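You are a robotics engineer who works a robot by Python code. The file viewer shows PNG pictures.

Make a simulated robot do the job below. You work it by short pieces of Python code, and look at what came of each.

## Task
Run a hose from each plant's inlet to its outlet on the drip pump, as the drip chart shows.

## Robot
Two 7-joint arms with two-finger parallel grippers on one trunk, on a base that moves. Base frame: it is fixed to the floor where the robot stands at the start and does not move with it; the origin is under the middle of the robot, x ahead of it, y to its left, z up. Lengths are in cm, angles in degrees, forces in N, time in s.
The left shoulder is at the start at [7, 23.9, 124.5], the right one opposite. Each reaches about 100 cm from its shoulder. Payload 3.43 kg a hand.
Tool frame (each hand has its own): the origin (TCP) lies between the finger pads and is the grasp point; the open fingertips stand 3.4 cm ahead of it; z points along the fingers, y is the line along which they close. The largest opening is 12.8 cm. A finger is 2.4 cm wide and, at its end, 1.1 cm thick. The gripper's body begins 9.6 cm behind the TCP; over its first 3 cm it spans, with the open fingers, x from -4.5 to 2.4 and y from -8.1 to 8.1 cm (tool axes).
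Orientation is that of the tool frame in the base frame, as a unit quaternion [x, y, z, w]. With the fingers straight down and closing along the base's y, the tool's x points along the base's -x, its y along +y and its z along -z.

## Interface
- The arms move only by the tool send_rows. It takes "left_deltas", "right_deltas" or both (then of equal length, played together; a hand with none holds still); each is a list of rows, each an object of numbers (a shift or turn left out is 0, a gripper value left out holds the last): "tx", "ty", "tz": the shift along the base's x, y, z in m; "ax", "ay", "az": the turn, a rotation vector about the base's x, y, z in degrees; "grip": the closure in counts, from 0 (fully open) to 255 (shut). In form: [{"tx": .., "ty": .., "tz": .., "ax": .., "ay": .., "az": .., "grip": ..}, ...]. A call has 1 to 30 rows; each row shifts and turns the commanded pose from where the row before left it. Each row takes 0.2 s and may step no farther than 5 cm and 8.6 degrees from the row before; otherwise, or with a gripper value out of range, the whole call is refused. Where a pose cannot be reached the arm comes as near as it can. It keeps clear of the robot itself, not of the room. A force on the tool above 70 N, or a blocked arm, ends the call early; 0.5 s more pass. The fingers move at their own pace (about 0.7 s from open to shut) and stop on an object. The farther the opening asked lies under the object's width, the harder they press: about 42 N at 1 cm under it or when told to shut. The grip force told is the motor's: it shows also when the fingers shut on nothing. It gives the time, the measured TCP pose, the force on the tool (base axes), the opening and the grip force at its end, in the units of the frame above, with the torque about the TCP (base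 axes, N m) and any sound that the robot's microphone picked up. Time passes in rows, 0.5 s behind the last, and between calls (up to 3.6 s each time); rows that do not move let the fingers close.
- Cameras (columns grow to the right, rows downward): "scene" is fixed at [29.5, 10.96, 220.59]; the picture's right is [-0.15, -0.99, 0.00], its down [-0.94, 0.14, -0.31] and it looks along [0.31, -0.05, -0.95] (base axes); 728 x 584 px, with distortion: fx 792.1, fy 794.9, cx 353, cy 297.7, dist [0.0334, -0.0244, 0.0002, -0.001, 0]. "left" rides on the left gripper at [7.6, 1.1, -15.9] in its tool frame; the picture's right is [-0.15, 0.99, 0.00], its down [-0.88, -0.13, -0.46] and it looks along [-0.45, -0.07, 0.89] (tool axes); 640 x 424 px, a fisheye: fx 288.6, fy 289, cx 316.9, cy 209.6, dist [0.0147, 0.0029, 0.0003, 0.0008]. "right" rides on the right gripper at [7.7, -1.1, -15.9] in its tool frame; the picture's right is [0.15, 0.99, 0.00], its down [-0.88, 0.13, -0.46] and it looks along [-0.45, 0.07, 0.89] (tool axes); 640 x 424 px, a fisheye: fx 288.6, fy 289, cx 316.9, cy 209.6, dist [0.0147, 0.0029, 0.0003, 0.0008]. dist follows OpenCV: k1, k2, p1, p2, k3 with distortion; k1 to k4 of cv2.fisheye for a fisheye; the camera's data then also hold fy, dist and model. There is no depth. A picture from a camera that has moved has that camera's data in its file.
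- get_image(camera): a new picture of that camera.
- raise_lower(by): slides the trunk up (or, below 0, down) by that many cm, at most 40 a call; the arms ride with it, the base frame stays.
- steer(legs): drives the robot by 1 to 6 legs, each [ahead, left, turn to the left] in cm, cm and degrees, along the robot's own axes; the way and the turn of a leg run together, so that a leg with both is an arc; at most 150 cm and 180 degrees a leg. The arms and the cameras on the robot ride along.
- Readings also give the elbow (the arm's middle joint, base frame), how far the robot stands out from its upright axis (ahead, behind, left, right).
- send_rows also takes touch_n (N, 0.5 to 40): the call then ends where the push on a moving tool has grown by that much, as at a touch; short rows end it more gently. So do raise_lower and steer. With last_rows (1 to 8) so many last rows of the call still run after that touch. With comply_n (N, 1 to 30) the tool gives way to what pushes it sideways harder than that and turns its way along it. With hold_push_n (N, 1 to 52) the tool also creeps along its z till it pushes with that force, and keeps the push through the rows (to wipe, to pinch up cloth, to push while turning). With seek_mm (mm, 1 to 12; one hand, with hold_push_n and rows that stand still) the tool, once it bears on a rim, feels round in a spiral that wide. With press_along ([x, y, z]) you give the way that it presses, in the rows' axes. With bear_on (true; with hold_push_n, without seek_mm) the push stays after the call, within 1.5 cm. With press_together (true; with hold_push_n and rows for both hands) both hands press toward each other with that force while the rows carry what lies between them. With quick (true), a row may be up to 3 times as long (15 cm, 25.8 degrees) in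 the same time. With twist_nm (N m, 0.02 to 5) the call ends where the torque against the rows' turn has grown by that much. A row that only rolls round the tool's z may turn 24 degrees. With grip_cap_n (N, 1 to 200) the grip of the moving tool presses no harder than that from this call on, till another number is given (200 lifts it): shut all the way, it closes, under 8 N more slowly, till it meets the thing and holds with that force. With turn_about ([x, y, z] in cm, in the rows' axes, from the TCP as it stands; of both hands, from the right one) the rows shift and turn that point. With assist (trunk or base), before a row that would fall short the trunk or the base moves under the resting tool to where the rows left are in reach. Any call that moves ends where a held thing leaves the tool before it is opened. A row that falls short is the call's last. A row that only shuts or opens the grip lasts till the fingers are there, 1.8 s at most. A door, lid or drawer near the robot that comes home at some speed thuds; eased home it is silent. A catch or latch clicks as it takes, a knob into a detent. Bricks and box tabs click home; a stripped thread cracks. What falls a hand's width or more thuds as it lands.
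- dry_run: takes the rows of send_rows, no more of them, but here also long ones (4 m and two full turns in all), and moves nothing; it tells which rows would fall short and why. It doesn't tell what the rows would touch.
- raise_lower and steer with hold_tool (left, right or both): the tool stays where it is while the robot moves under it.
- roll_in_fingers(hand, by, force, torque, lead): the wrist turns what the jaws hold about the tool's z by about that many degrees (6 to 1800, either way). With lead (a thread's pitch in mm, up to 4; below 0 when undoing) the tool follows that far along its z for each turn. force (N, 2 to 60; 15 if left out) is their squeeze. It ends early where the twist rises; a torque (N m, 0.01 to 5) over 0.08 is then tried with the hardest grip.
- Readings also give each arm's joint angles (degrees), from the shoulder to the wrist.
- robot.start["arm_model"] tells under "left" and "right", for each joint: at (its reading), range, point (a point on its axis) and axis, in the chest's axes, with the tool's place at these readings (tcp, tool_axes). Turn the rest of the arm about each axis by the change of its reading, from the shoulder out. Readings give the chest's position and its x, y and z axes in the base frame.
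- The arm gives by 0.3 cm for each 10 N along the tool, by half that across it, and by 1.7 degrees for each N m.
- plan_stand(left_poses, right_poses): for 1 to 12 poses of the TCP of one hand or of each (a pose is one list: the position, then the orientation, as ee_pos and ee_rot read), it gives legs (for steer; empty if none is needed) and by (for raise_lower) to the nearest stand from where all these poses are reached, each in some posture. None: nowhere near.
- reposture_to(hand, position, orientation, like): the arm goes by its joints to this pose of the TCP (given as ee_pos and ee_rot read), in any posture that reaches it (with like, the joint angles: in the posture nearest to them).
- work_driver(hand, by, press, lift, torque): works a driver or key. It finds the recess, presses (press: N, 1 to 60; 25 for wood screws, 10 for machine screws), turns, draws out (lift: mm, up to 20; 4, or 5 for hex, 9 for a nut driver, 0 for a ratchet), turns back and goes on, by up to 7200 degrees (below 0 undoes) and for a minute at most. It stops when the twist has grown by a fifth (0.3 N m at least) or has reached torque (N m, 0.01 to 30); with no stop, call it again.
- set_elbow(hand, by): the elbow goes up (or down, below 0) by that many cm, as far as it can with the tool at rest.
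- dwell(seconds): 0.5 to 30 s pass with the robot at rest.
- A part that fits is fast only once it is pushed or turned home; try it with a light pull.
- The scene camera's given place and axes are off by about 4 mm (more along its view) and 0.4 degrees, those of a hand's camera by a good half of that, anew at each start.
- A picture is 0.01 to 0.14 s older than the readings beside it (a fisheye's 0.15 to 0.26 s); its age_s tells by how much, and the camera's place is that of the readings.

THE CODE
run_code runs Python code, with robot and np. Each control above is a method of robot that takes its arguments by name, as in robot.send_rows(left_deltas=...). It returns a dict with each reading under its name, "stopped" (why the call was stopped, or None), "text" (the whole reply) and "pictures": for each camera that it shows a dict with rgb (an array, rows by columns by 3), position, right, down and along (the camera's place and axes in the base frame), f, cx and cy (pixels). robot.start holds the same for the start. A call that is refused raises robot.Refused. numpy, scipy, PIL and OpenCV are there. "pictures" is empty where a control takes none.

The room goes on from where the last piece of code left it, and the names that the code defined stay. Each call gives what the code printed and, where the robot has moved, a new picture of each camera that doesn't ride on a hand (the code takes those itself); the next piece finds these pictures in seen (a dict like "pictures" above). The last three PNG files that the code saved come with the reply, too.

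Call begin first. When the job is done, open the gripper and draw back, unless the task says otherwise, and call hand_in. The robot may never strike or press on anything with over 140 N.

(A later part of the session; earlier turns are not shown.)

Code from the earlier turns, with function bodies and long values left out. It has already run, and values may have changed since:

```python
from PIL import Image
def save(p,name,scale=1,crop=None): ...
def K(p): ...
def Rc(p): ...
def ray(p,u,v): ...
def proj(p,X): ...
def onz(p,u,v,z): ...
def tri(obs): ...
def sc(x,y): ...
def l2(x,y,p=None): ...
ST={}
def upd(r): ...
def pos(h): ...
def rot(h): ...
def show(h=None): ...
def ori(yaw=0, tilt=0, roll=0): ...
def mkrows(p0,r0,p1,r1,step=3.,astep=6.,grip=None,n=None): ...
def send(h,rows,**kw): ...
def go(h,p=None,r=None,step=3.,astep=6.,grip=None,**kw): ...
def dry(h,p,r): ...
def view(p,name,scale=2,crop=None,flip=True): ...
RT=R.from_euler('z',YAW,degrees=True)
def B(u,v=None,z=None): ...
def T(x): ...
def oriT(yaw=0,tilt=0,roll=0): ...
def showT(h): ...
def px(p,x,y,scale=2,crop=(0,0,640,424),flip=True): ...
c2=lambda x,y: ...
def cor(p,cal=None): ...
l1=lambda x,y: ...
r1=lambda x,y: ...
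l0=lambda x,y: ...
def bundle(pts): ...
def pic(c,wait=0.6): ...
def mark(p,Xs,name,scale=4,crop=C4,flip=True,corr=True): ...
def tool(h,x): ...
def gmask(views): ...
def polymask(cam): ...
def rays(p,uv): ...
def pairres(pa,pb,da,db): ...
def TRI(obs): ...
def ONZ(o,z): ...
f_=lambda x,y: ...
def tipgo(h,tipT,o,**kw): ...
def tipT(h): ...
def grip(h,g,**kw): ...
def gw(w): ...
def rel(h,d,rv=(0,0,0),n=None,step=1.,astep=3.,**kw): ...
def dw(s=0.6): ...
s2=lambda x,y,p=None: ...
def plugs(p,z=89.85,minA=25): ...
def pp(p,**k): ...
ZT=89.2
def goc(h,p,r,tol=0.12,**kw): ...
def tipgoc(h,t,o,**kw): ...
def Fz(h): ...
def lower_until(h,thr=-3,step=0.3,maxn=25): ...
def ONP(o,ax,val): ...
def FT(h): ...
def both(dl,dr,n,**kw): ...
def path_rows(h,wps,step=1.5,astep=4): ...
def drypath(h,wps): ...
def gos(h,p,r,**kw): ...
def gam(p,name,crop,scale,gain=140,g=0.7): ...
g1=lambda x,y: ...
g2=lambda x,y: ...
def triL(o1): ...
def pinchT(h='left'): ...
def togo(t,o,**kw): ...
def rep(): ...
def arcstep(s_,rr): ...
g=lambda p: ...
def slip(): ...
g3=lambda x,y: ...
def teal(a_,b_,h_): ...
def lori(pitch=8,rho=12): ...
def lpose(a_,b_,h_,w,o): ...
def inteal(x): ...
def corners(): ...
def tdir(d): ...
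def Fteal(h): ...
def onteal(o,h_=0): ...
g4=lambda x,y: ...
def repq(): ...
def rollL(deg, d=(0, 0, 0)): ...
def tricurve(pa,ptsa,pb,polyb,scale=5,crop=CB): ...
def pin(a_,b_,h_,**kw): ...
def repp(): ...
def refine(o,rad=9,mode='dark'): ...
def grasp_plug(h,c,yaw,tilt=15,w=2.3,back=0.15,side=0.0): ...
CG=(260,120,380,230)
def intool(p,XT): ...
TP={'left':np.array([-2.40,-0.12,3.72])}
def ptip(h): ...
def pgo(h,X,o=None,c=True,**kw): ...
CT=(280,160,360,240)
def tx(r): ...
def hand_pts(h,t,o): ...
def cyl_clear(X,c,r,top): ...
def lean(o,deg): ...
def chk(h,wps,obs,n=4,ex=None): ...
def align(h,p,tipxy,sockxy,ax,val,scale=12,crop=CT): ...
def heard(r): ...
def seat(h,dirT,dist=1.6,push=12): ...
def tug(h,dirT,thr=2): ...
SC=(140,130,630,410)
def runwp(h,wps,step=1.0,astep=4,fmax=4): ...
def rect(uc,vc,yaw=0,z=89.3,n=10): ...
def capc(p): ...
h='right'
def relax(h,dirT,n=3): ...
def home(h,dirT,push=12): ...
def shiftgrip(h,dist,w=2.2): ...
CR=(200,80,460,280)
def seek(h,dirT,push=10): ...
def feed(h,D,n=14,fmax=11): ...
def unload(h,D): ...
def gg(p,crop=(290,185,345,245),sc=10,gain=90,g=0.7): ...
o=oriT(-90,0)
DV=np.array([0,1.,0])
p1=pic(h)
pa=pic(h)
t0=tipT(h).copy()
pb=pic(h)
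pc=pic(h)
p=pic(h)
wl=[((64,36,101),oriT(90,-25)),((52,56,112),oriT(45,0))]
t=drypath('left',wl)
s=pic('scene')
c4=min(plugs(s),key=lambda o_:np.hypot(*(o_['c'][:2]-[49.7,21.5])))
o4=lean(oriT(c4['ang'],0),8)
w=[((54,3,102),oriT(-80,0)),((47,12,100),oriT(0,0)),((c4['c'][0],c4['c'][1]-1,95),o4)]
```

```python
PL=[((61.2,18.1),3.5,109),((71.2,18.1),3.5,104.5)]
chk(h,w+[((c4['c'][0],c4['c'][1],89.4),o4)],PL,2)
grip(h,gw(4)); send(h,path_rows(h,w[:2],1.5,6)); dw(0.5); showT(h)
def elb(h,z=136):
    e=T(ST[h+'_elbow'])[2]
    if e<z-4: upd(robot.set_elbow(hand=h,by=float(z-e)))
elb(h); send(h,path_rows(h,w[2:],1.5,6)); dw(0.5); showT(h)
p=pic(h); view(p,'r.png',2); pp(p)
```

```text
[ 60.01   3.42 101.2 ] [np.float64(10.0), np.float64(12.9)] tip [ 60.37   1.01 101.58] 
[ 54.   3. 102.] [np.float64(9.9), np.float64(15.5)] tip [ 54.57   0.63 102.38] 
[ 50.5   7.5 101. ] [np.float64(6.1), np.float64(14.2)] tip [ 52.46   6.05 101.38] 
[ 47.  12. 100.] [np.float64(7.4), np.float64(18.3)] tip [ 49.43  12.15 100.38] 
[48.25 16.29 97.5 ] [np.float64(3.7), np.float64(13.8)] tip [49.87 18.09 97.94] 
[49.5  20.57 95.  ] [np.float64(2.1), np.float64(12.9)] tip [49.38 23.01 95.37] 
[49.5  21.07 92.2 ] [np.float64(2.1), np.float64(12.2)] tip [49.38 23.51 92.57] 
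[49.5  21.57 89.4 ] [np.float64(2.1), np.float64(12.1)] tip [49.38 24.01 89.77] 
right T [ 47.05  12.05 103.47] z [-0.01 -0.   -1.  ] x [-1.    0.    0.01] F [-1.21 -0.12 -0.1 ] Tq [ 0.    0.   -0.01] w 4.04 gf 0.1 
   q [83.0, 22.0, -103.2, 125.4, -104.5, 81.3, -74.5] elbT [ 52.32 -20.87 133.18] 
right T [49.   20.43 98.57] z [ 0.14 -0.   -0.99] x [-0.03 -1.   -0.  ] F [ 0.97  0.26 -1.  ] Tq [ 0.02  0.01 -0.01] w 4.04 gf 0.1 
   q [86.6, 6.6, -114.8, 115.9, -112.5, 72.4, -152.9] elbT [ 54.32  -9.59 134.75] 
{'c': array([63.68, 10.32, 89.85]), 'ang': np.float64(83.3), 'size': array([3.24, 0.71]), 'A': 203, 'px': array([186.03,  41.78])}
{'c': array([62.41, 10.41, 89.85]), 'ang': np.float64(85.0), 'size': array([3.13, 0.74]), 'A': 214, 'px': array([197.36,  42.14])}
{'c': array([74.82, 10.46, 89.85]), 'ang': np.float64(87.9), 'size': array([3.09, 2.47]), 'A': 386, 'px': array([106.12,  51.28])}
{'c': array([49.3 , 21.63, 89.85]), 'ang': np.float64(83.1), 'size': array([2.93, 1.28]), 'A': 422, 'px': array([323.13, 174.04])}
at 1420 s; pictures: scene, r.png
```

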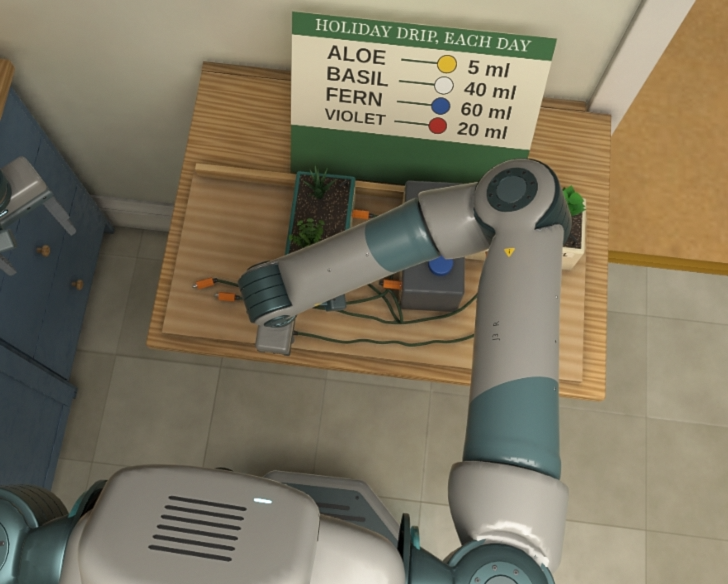

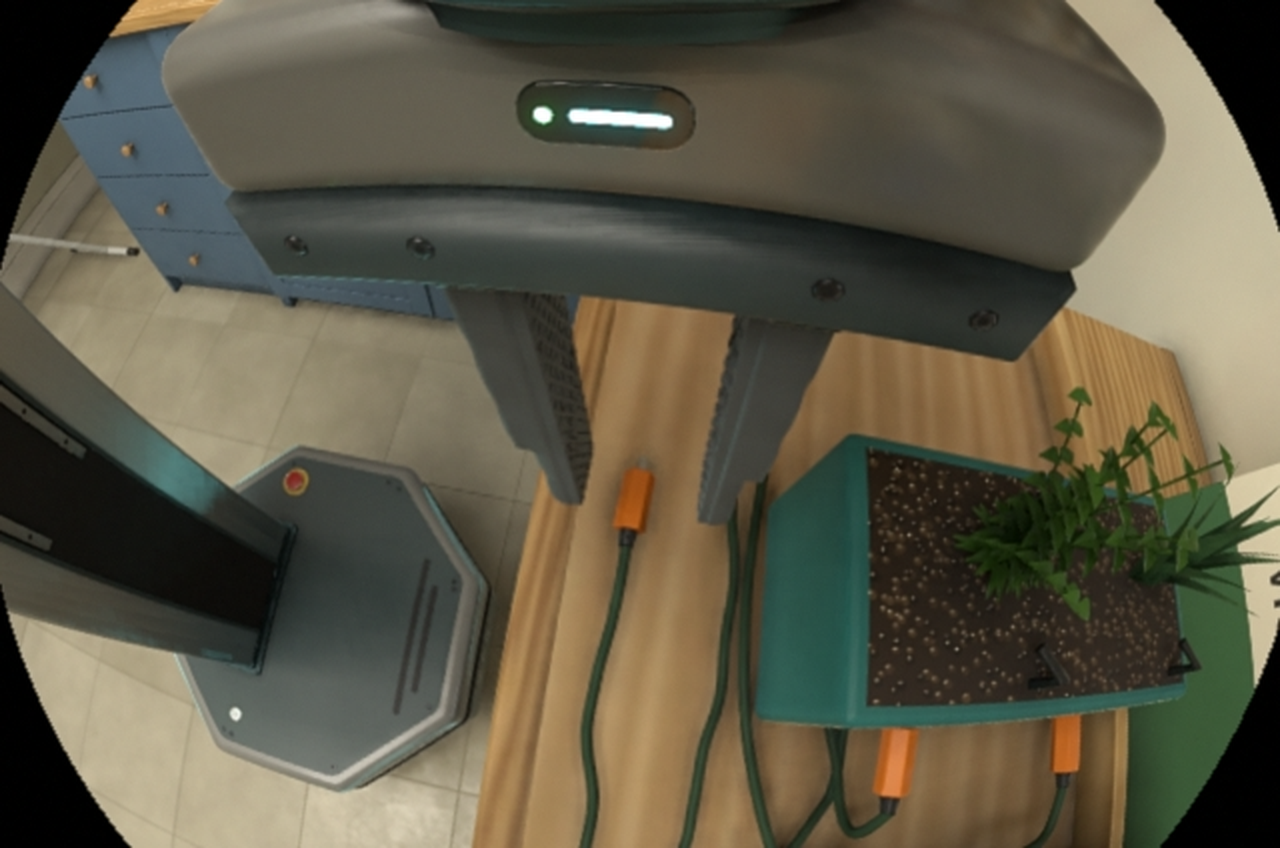

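```python
def grasp2(h,c,yaw,ln=0,tilt=0,w=2.3,back=0.35):
    o=lean(oriT(yaw,tilt),ln); d=np.array([np.cos(np.radians(yaw)),np.sin(np.radians(yaw)),0])
    t=np.array([c[0],c[1],0.])-d*back
    zt=ZT+0.1+max(-RT.inv().apply(o.apply([a,b,0]))[2] for a in(-1.2,1.2) for b in(-(w/2+1),w/2+1))
    tipgoc(h,(t[0],t[1],zt+1.6),o,step=1.0,astep=6,grip=gw(w)); dw(0.5)
    e=np.array([t[0],t[1],zt])-tipT(h); rel(h,e,step=0.35,touch_n=3); st=ST['stopped']; dw(0.5)
    if st: rel(h,(0,0,0.1),n=1)
    print('at',tipT(h),'want',t[:2],zt)
    if tipT(h)[2]>zt+0.3: print('TOO HIGH'); return False
    grip(h,gw(1.7)); grip(h,255); dw(0.5); print('w',ST[h+'_width'],'F',FT(h)); return 1.05<ST[h+'_width']<1.5
ok=grasp2(h,(49.4,21.6),85,ln=5); print(ok); showT(h)
RG=pic('right'); view(RG,'r.png',10,CG)
```

```text
at [49.35 21.37 89.52] want [49.37 21.25] 89.49578713918463
w 1.31 F [-0.04 -0.22  1.3 ]
True
right T [48.93 21.19 92.86] z [ 0.09  0.   -1.  ] x [-0.09 -1.   -0.01] F [-0.04 -0.22  1.3 ] Tq [0.02 0.01 0.03] w 1.31 gf 42.5 
   q [80.8, 5.5, -116.9, 109.0, -114.2, 69.2, -153.4] elbT [ 54.01  -8.75 130.49]
at 1427 s; pictures: scene, r.png
```

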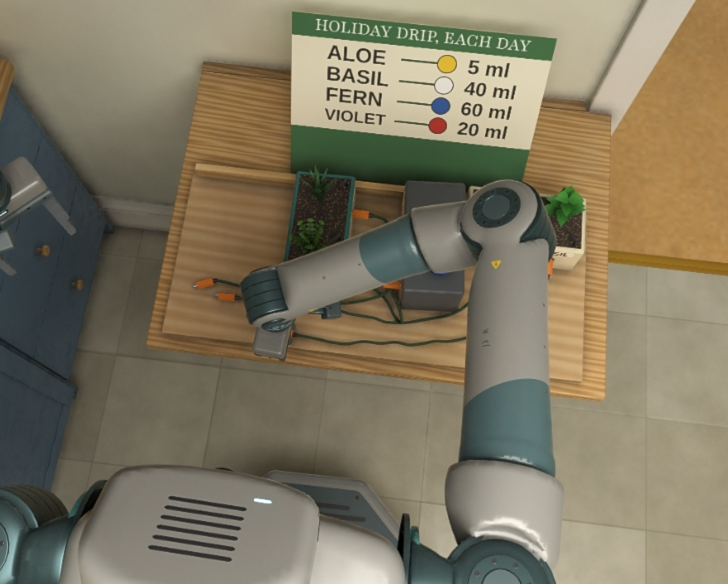

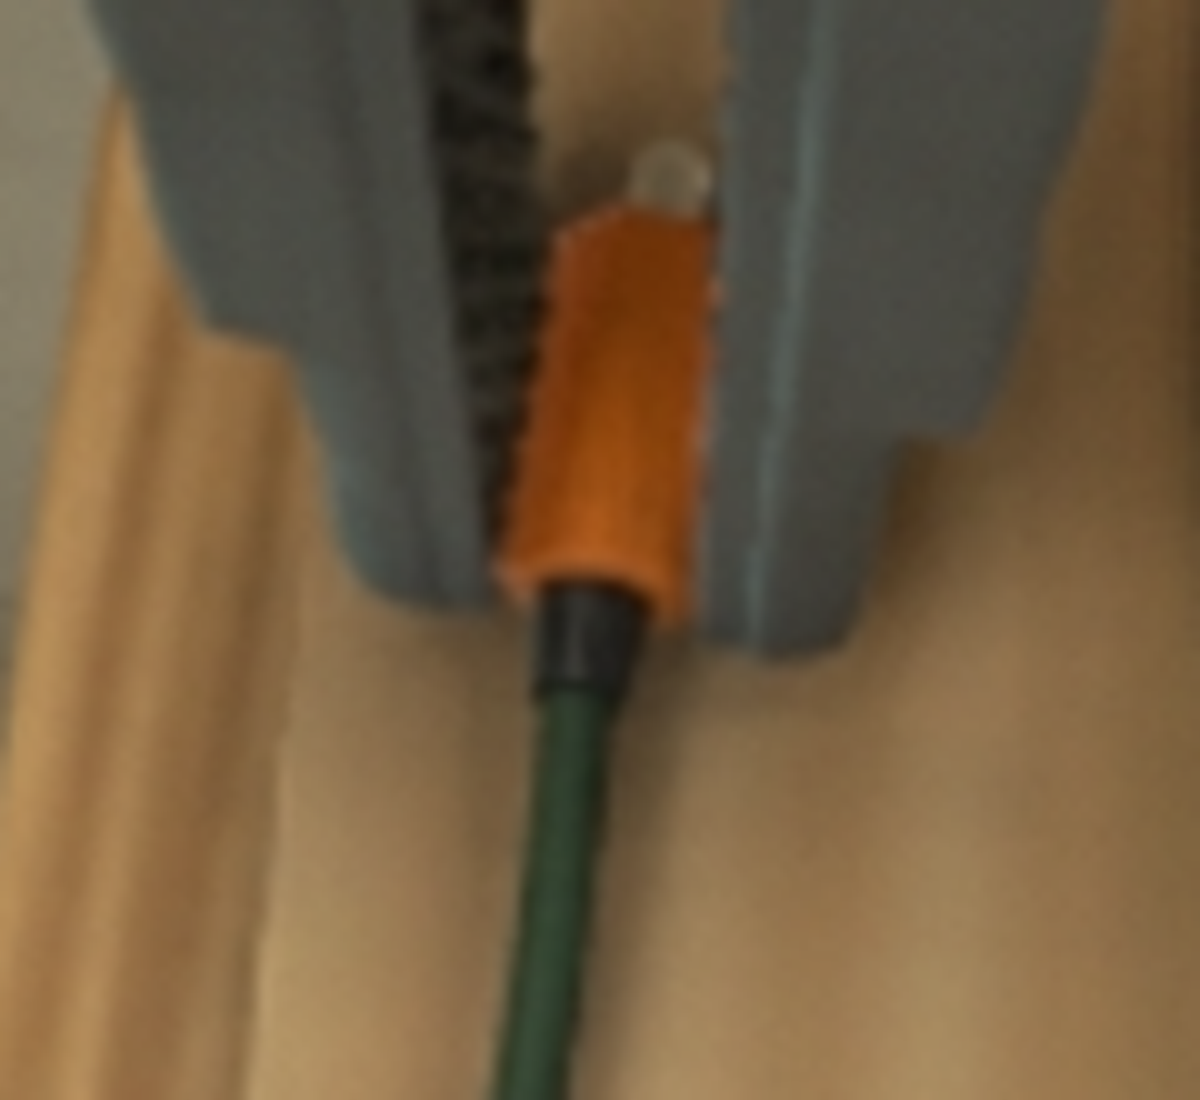

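```python
TP[h]=intool(RG,ONZ(px(RG,668,178,10,CG),89.85)); print(TP[h])
w=[((49.3,20.5,95),lean(oriT(85,0),5)),((50.5,11,97.5),oriT(30,0)),((54.5,7,97.5),oriT(-20,0)),((59,7,97.3),oriT(-60,0)),((63.4,7,97),oriT(-86,0))]
print(drypath(h,w)); chk(h,w,PL,2); runwp(h,w,0.8,4); showT(h)
A1=pic(h); view(A1,'r0.png',2); view(A1,'r.png',5,CR)
s=pic('scene'); save(s,'s.png',3,SC)
```

```text
[-2.29  0.1   3.03]
every row is in reach
[49.27 20.85 92.24] [np.float64(1.7), np.float64(11.7)] tip [49.33 23.14 92.61] 
[49.3 20.5 95. ] [np.float64(1.6), np.float64(12.3)] tip [49.36 22.79 95.38] 
[49.9  15.75 96.25] [np.float64(0.7), np.float64(10.7)] tip [51.03 17.74 96.65] 
[50.5 11.  97.5] [np.float64(5.0), np.float64(14.8)] tip [52.43 12.24 97.87] 
[52.5  9.  97.5] [np.float64(2.1), np.float64(12.9)] tip [54.78  9.3  97.87] 
[54.5  7.  97.5] [np.float64(1.9), np.float64(9.5)] tip [56.69  6.31 97.87] 
[56.75  7.   97.4 ] [np.float64(1.4), np.float64(8.6)] tip [58.57  5.61 97.77] 
[59.   7.  97.3] [np.float64(2.9), np.float64(7.4)] tip [60.24  5.07 97.67] 
[61.2   7.   97.15] [np.float64(4.9), np.float64(6.7)] tip [61.97  4.84 97.52] 
[63.4  7.  97. ] [np.float64(5.4), np.float64(7.2)] tip [63.66  4.72 97.37] 
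[49.29 20.42 94.98] [ 0.49 -0.28 -0.2 ] 1.31
[50.66 11.15 97.51] [0.04 0.22 0.5 ] 1.31
[54.49  7.03 97.39] [0.68 0.18 0.2 ] 1.31
[58.91  6.89 97.36] [0.25 1.   1.4 ] 1.31
[63.32  7.01 97.  ] [ 0.37 -0.21  0.  ] 1.31
right T [ 63.33   7.   100.4 ] z [-0.  0. -1.] x [-0.07  1.    0.  ] F [ 0.37 -0.21  0.  ] Tq [-0.05  0.01  0.01] w 1.31 gf 42.3 
   q [80.0, 27.0, -97.4, 99.7, -101.1, 79.6, -19.9] elbT [ 50.87 -23.98 130.81]
at 1443 s; pictures: scene, r0.png, r.png, s.png
```

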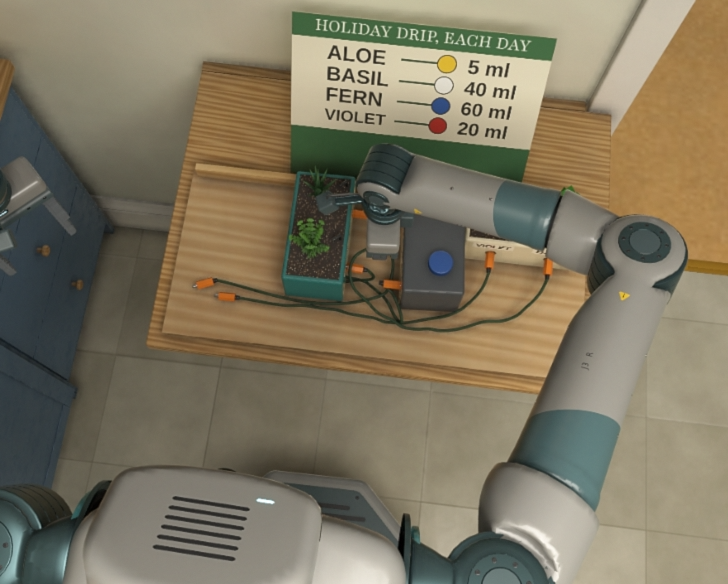

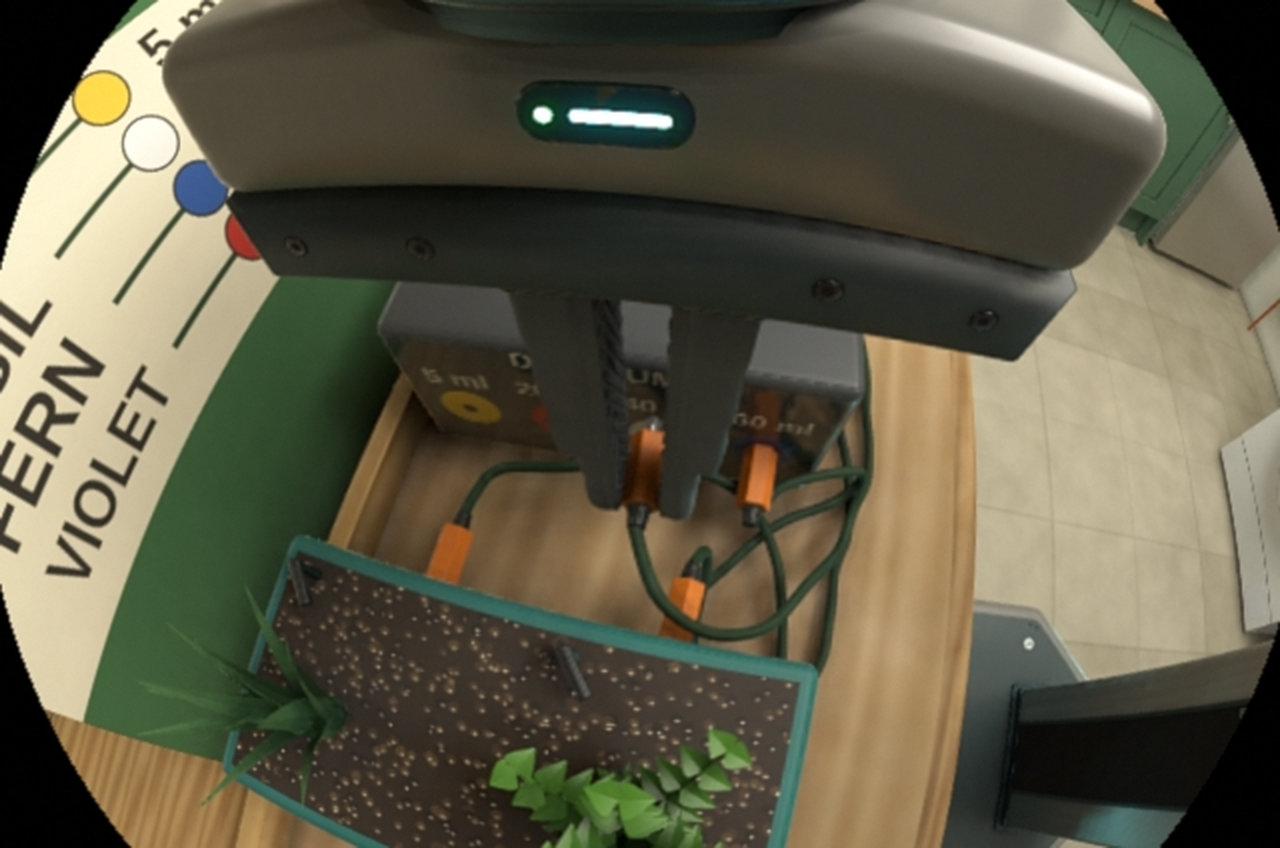

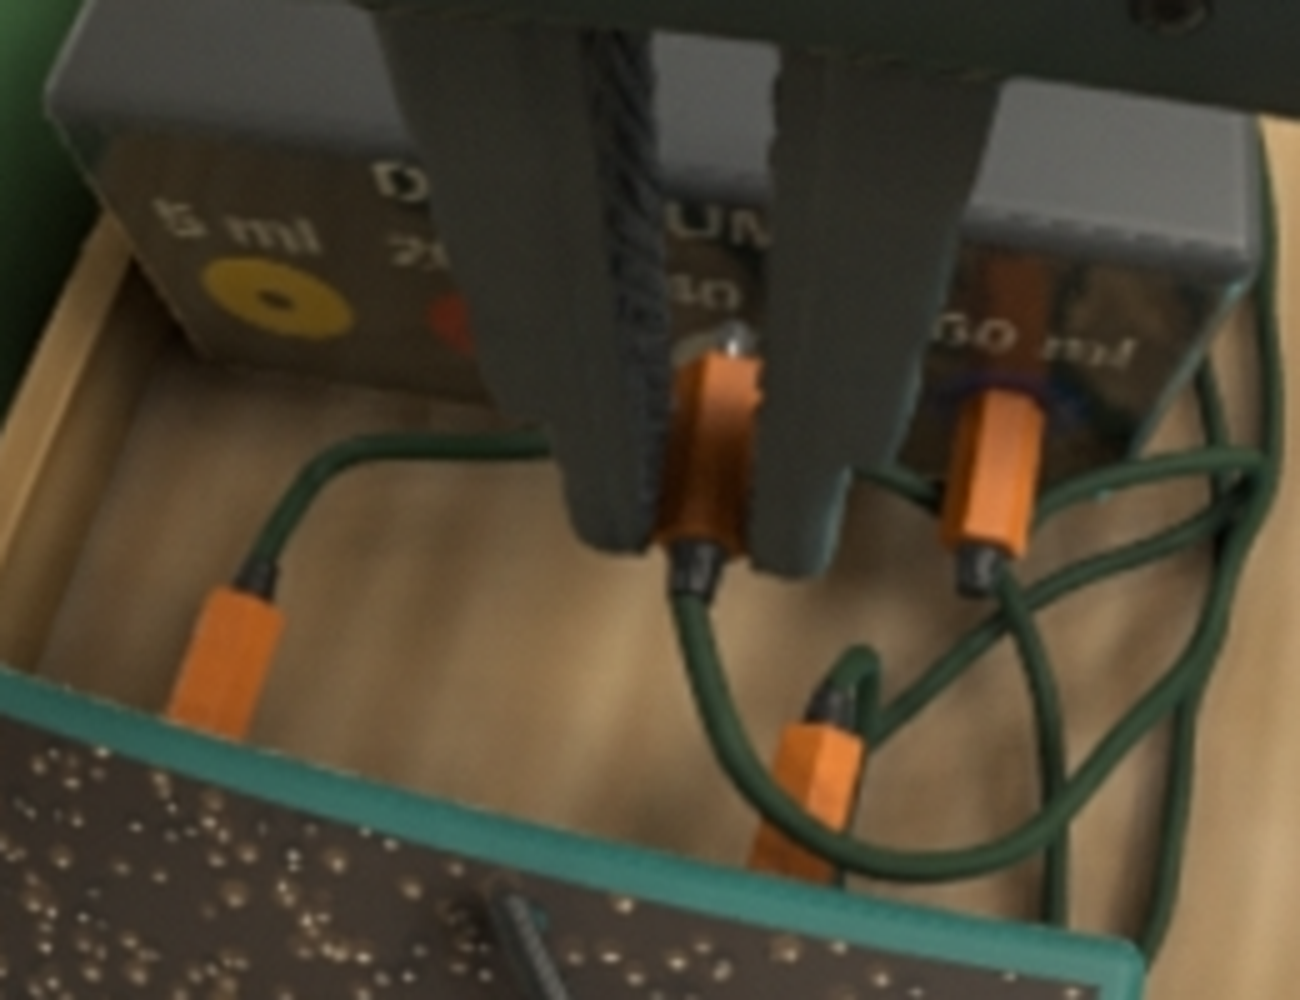

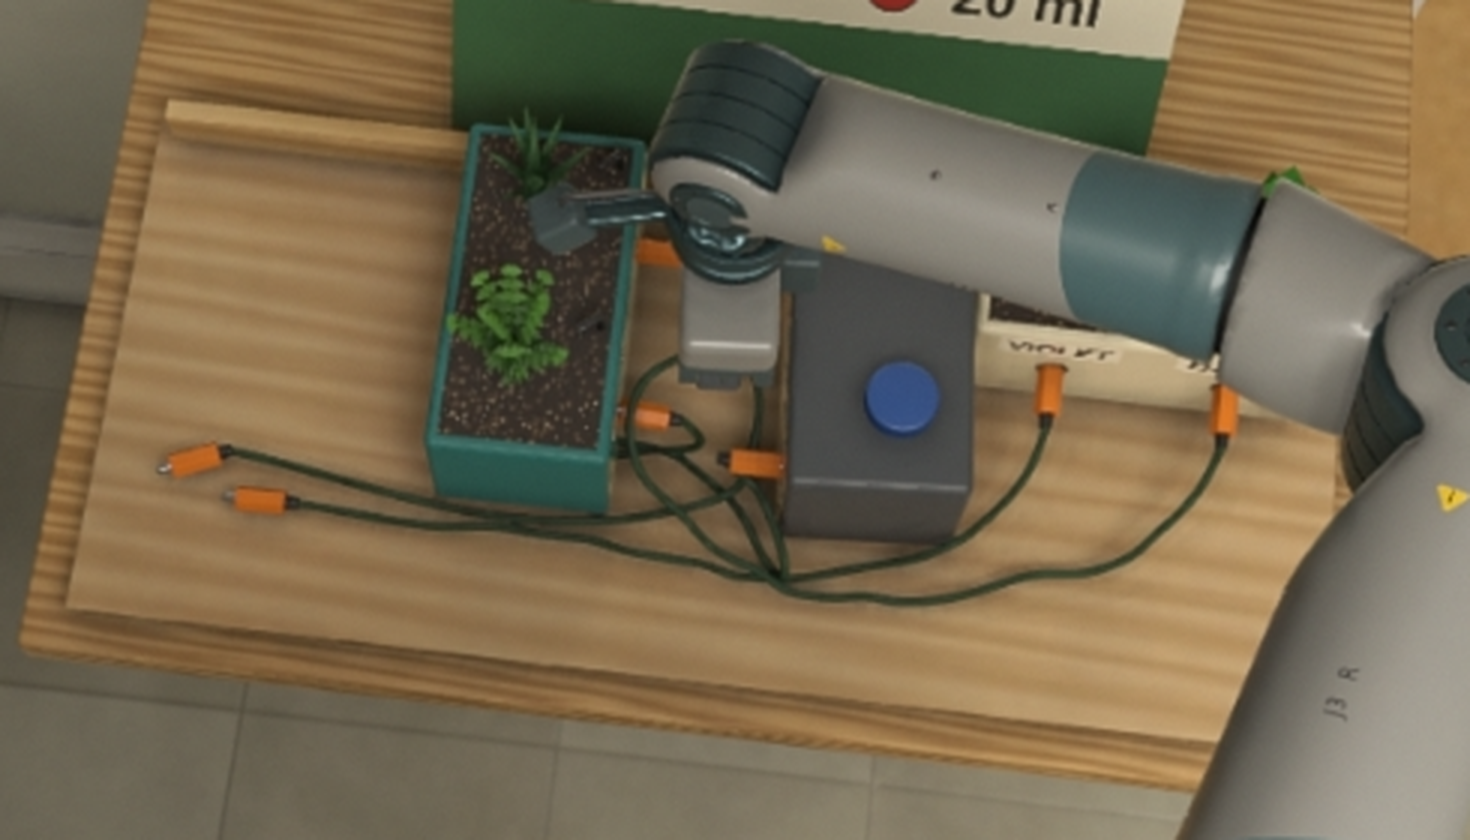

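```python
Y=ONZ(px(A1,274,299,5,CR),93.2); print(Y)
o=oriT(-86.5,1.5)
pgo(h,(63.6,4.2,95.2),o,step=0.5,touch_n=4); dw(0.5); print(ptip(h),FT(h))
pgo(h,(63.55,4.1,93.3),o,step=0.4,touch_n=4); dw(0.5); print(ptip(h),FT(h))
A1=pic(h); view(A1,'r0.png',5,CR); mark(A1,[tool(h,TP[h]),B(63.6,3.0,93.2)],'r.png',12,CT)
```

```text
[72.9   3.62 93.2 ]
[63.62  4.25 95.19] [-0.48 -0.54 -0.3 ]
[63.62  4.03 93.34] [-0.73  0.01  0.6 ]
at 1449 s; pictures: scene, r0.png, r.png
```

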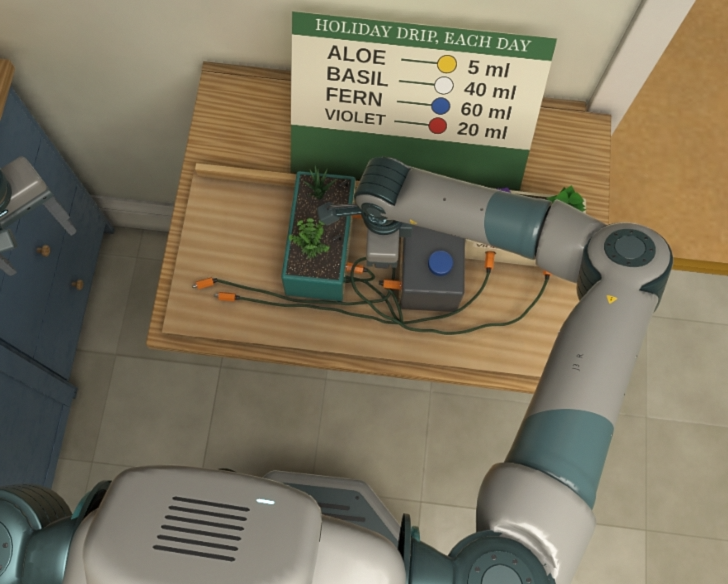

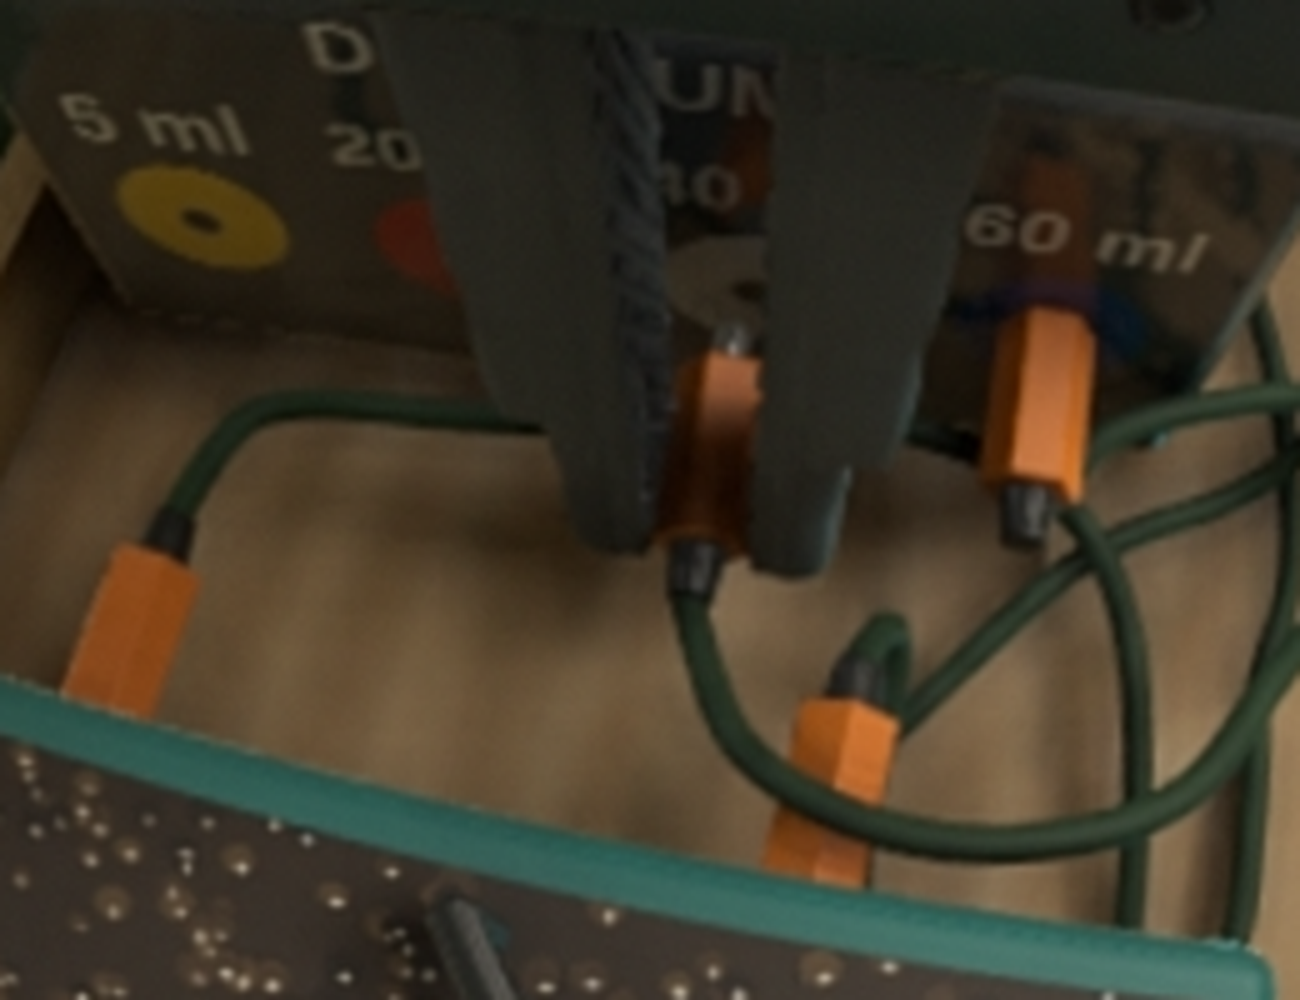

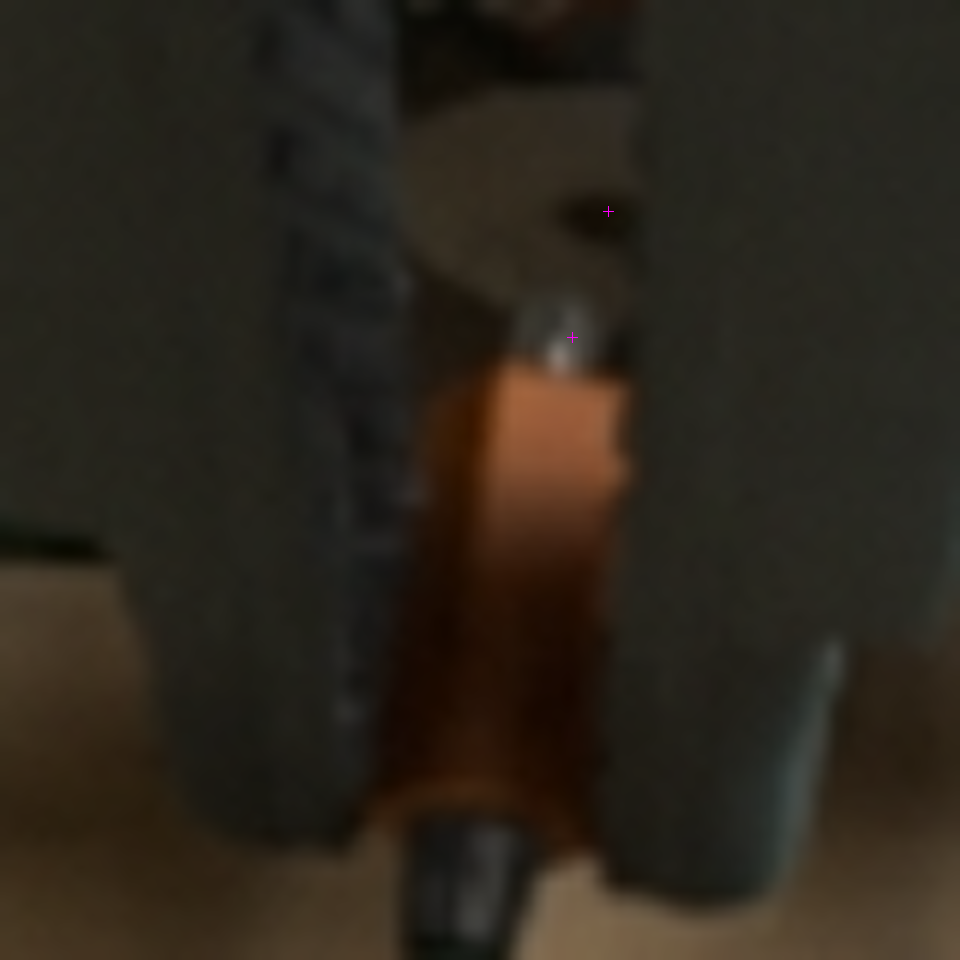

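```python
d=align(h,A1,(560,330),(600,216),1,3.0)
D=np.array([np.sin(np.radians(3.5)),-np.cos(np.radians(3.5)),0])
lat=d-D*(d@D); print(lat)
rel(h,(lat[0],0,-0.05),n=1); dw(0.5)
r=rel(h,1.4*D,step=0.15,touch_n=4); dw(0.5); print(ptip(h),FT(h),heard(r))
A2=pic(h)
hh=feed(h,D,16,15)
A3=pic(h); Image.fromarray(np.hstack([gg(A2),gg(A3)])).save('r.png')
s=pic('scene'); save(s,'s.png',3,SC)
```

```text
tip [63.72  4.   93.36] sock [63.66  3.   93.13] d [-0.06 -1.   -0.23]
[-0.12 -0.01 -0.23]
stopped: stopped in row 7 (right hand): the force on the tool changed by as much as was asked; the commanded pose now lies on the row's line, as far along as the tool got
[63.48  3.61 93.26] [-0.39 -0.1   4.6 ] []
[63.47  3.46 93.42] [-1.39  0.56  2.7 ] [ 0.04  0.02 -0.04] other [-0.02 -0.32  0.1 ] []
[63.45  3.37 93.44] [-0.31  2.3   3.1 ] [0.05 0.   0.  ] other [ 0.81 -0.3  -0.1 ] []
[63.44  3.35 93.45] [-0.48  2.56 -1.3 ] [0.09 0.01 0.03] other [-0.64 -1.1  -0.4 ] []
[63.49  3.3  93.38] [-0.97  4.4  -1.  ] [ 0.15 -0.   -0.03] other [0.01 0.73 0.  ] []
[63.58  3.13 93.39] [-0.47  3.29 -0.8 ] [0.18 0.03 0.  ] other [-0.56  0.16  0.3 ] []
[63.57  3.09 93.38] [-1.03  5.   -0.2 ] [0.2  0.02 0.01] other [ 0.61  0.06 -0.4 ] []
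[63.38  3.08 93.46] [1.18 6.42 1.4 ] [ 0.19 -0.05  0.01] other [-0.38 -0.52 -0.1 ] []
[63.38  3.05 93.45] [-0.99  7.19 -0.7 ] [0.29 0.05 0.  ] other [-0.38 -0.52 -0.8 ] []
[63.48  3.04 93.39] [-0.53  8.14  1.9 ] [ 0.27 -0.    0.01] other [-0.84 -0.33 -0.1 ] []
[63.48  3.   93.38] [-0.55  8.24  0.5 ] [ 0.22  0.04 -0.01] other [-0.36  0.94 -0.5 ] []
[63.54  2.77 93.36] [-0.41  6.93  2.4 ] [ 0.2   0.02 -0.03] other [ 0.12 -0.07 -0.1 ] []
[63.54  2.72 93.36] [-0.78  6.   -1.2 ] [ 0.29 -0.03 -0.01] other [ 0.26  0.17 -0.3 ] []
[63.61  2.52 93.42] [ 1.7   7.18 -1.1 ] [ 0.29 -0.07  0.05] other [-0.04 -0.22 -0.7 ] ['heard: snap']
at 1466 s; pictures: scene, r.png, s.png
```

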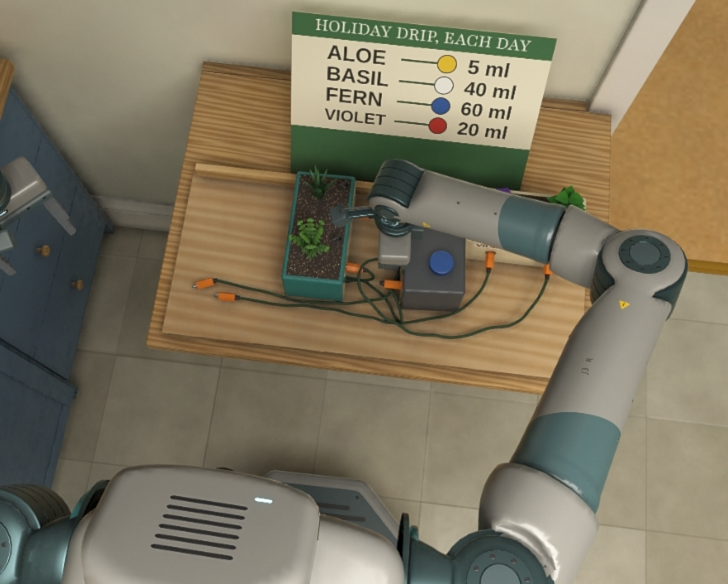

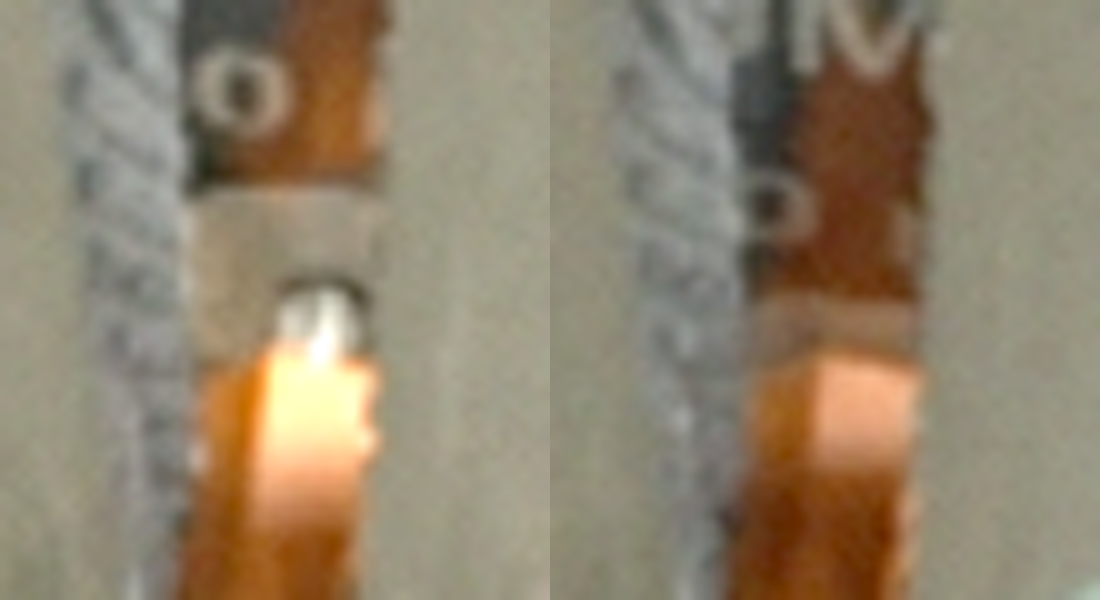

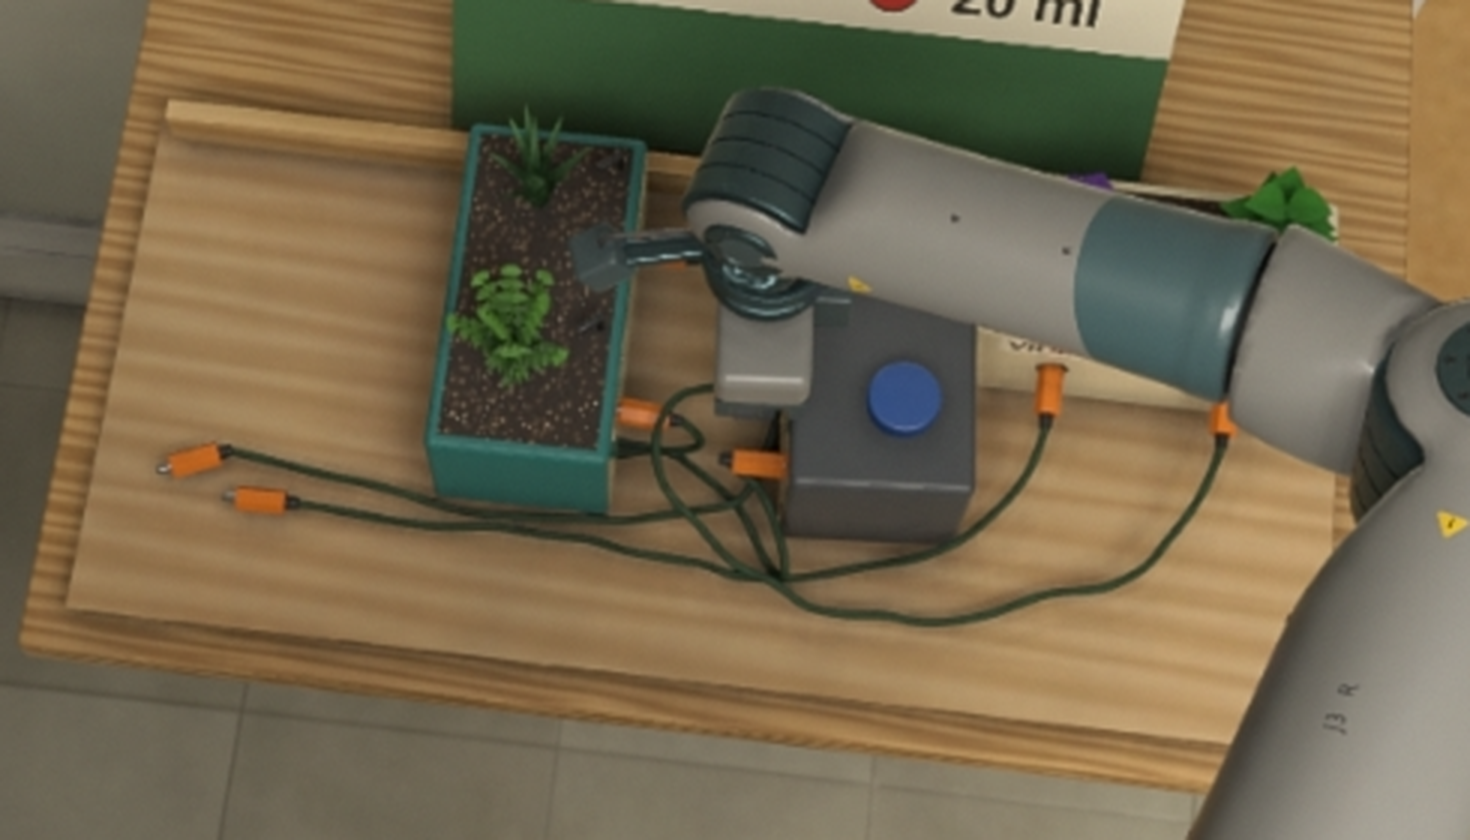

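```python
feed(h,D,7,13.5); A4=pic(h)
unload(h,D); relax(h,D); tug(h,D); A5=pic(h)
Image.fromarray(np.hstack([gg(A3),gg(A4),gg(A5)])).save('r.png')
grip(h,gw(1.7)); grip(h,gw(2.2)); dw(0.5); print(FT(h)); rel(h,(0,0.2,2.5),step=0.4); rel(h,(0,0,5),step=1); dw(0.5)
p=pic(h); view(p,'r0.png',2)
tipgo(h,(47,12,102),oriT(0,0),step=1.5,astep=6,grip=gw(4)); dw(0.5)
s=pic('scene'); save(s,'s.png',3,SC); pp(s); showT(h)
```

```text
[63.55  2.44 93.37] [-0.98  9.06 -0.9 ] [0.3  0.01 0.05] other [ 0.85 -0.08 -0.2 ] []
[63.55  2.44 93.37] [-0.61 11.54 -0.9 ] [0.32 0.04 0.05] other [0.72 0.4  0.2 ] []
[63.54  2.44 93.37] [-0.74 12.02 -1.  ] [0.37 0.04 0.  ] other [ 0.88 -0.18  0.4 ] []
[63.55  2.44 93.36] [-0.57 13.72 -1.9 ] [0.41 0.02 0.02] other [-0.07 -0.12 -0.5 ] []
unloaded [-1.95  2.27  0.  ]
relaxed [-0.3   0.75 -0.6 ]
  tug moved 0.01 pull 2.7 []
[-0.19 -0.05  0.5 ]
{'c': array([72.41, 10.9 , 89.85]), 'ang': np.float64(86.6), 'size': array([2.59, 1.42]), 'A': 108, 'px': array([361.12, 214.39])}
{'c': array([56.53, 36.56, 89.85]), 'ang': np.float64(109.8), 'size': array([2.67, 1.53]), 'A': 130, 'px': array([204.58, 282.95])}
{'c': array([54.56, 32.4 , 89.85]), 'ang': np.float64(89.8), 'size': array([2.69, 1.47]), 'A': 128, 'px': array([226.52, 296.28])}
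right T [ 47.02  11.96 105.51] z [ 0.   -0.01 -1.  ] x [-1.  0. -0.] F [ 0.52 -0.38  0.7 ] Tq [ 0.    0.   -0.01] w 4.01 gf 0.1 
   q [85.3, 22.4, -101.5, 126.6, -101.7, 82.3, -74.3] elbT [ 52.33 -21.18 134.49]
at 1488 s; pictures: scene, r.png, r0.png, s.png
```

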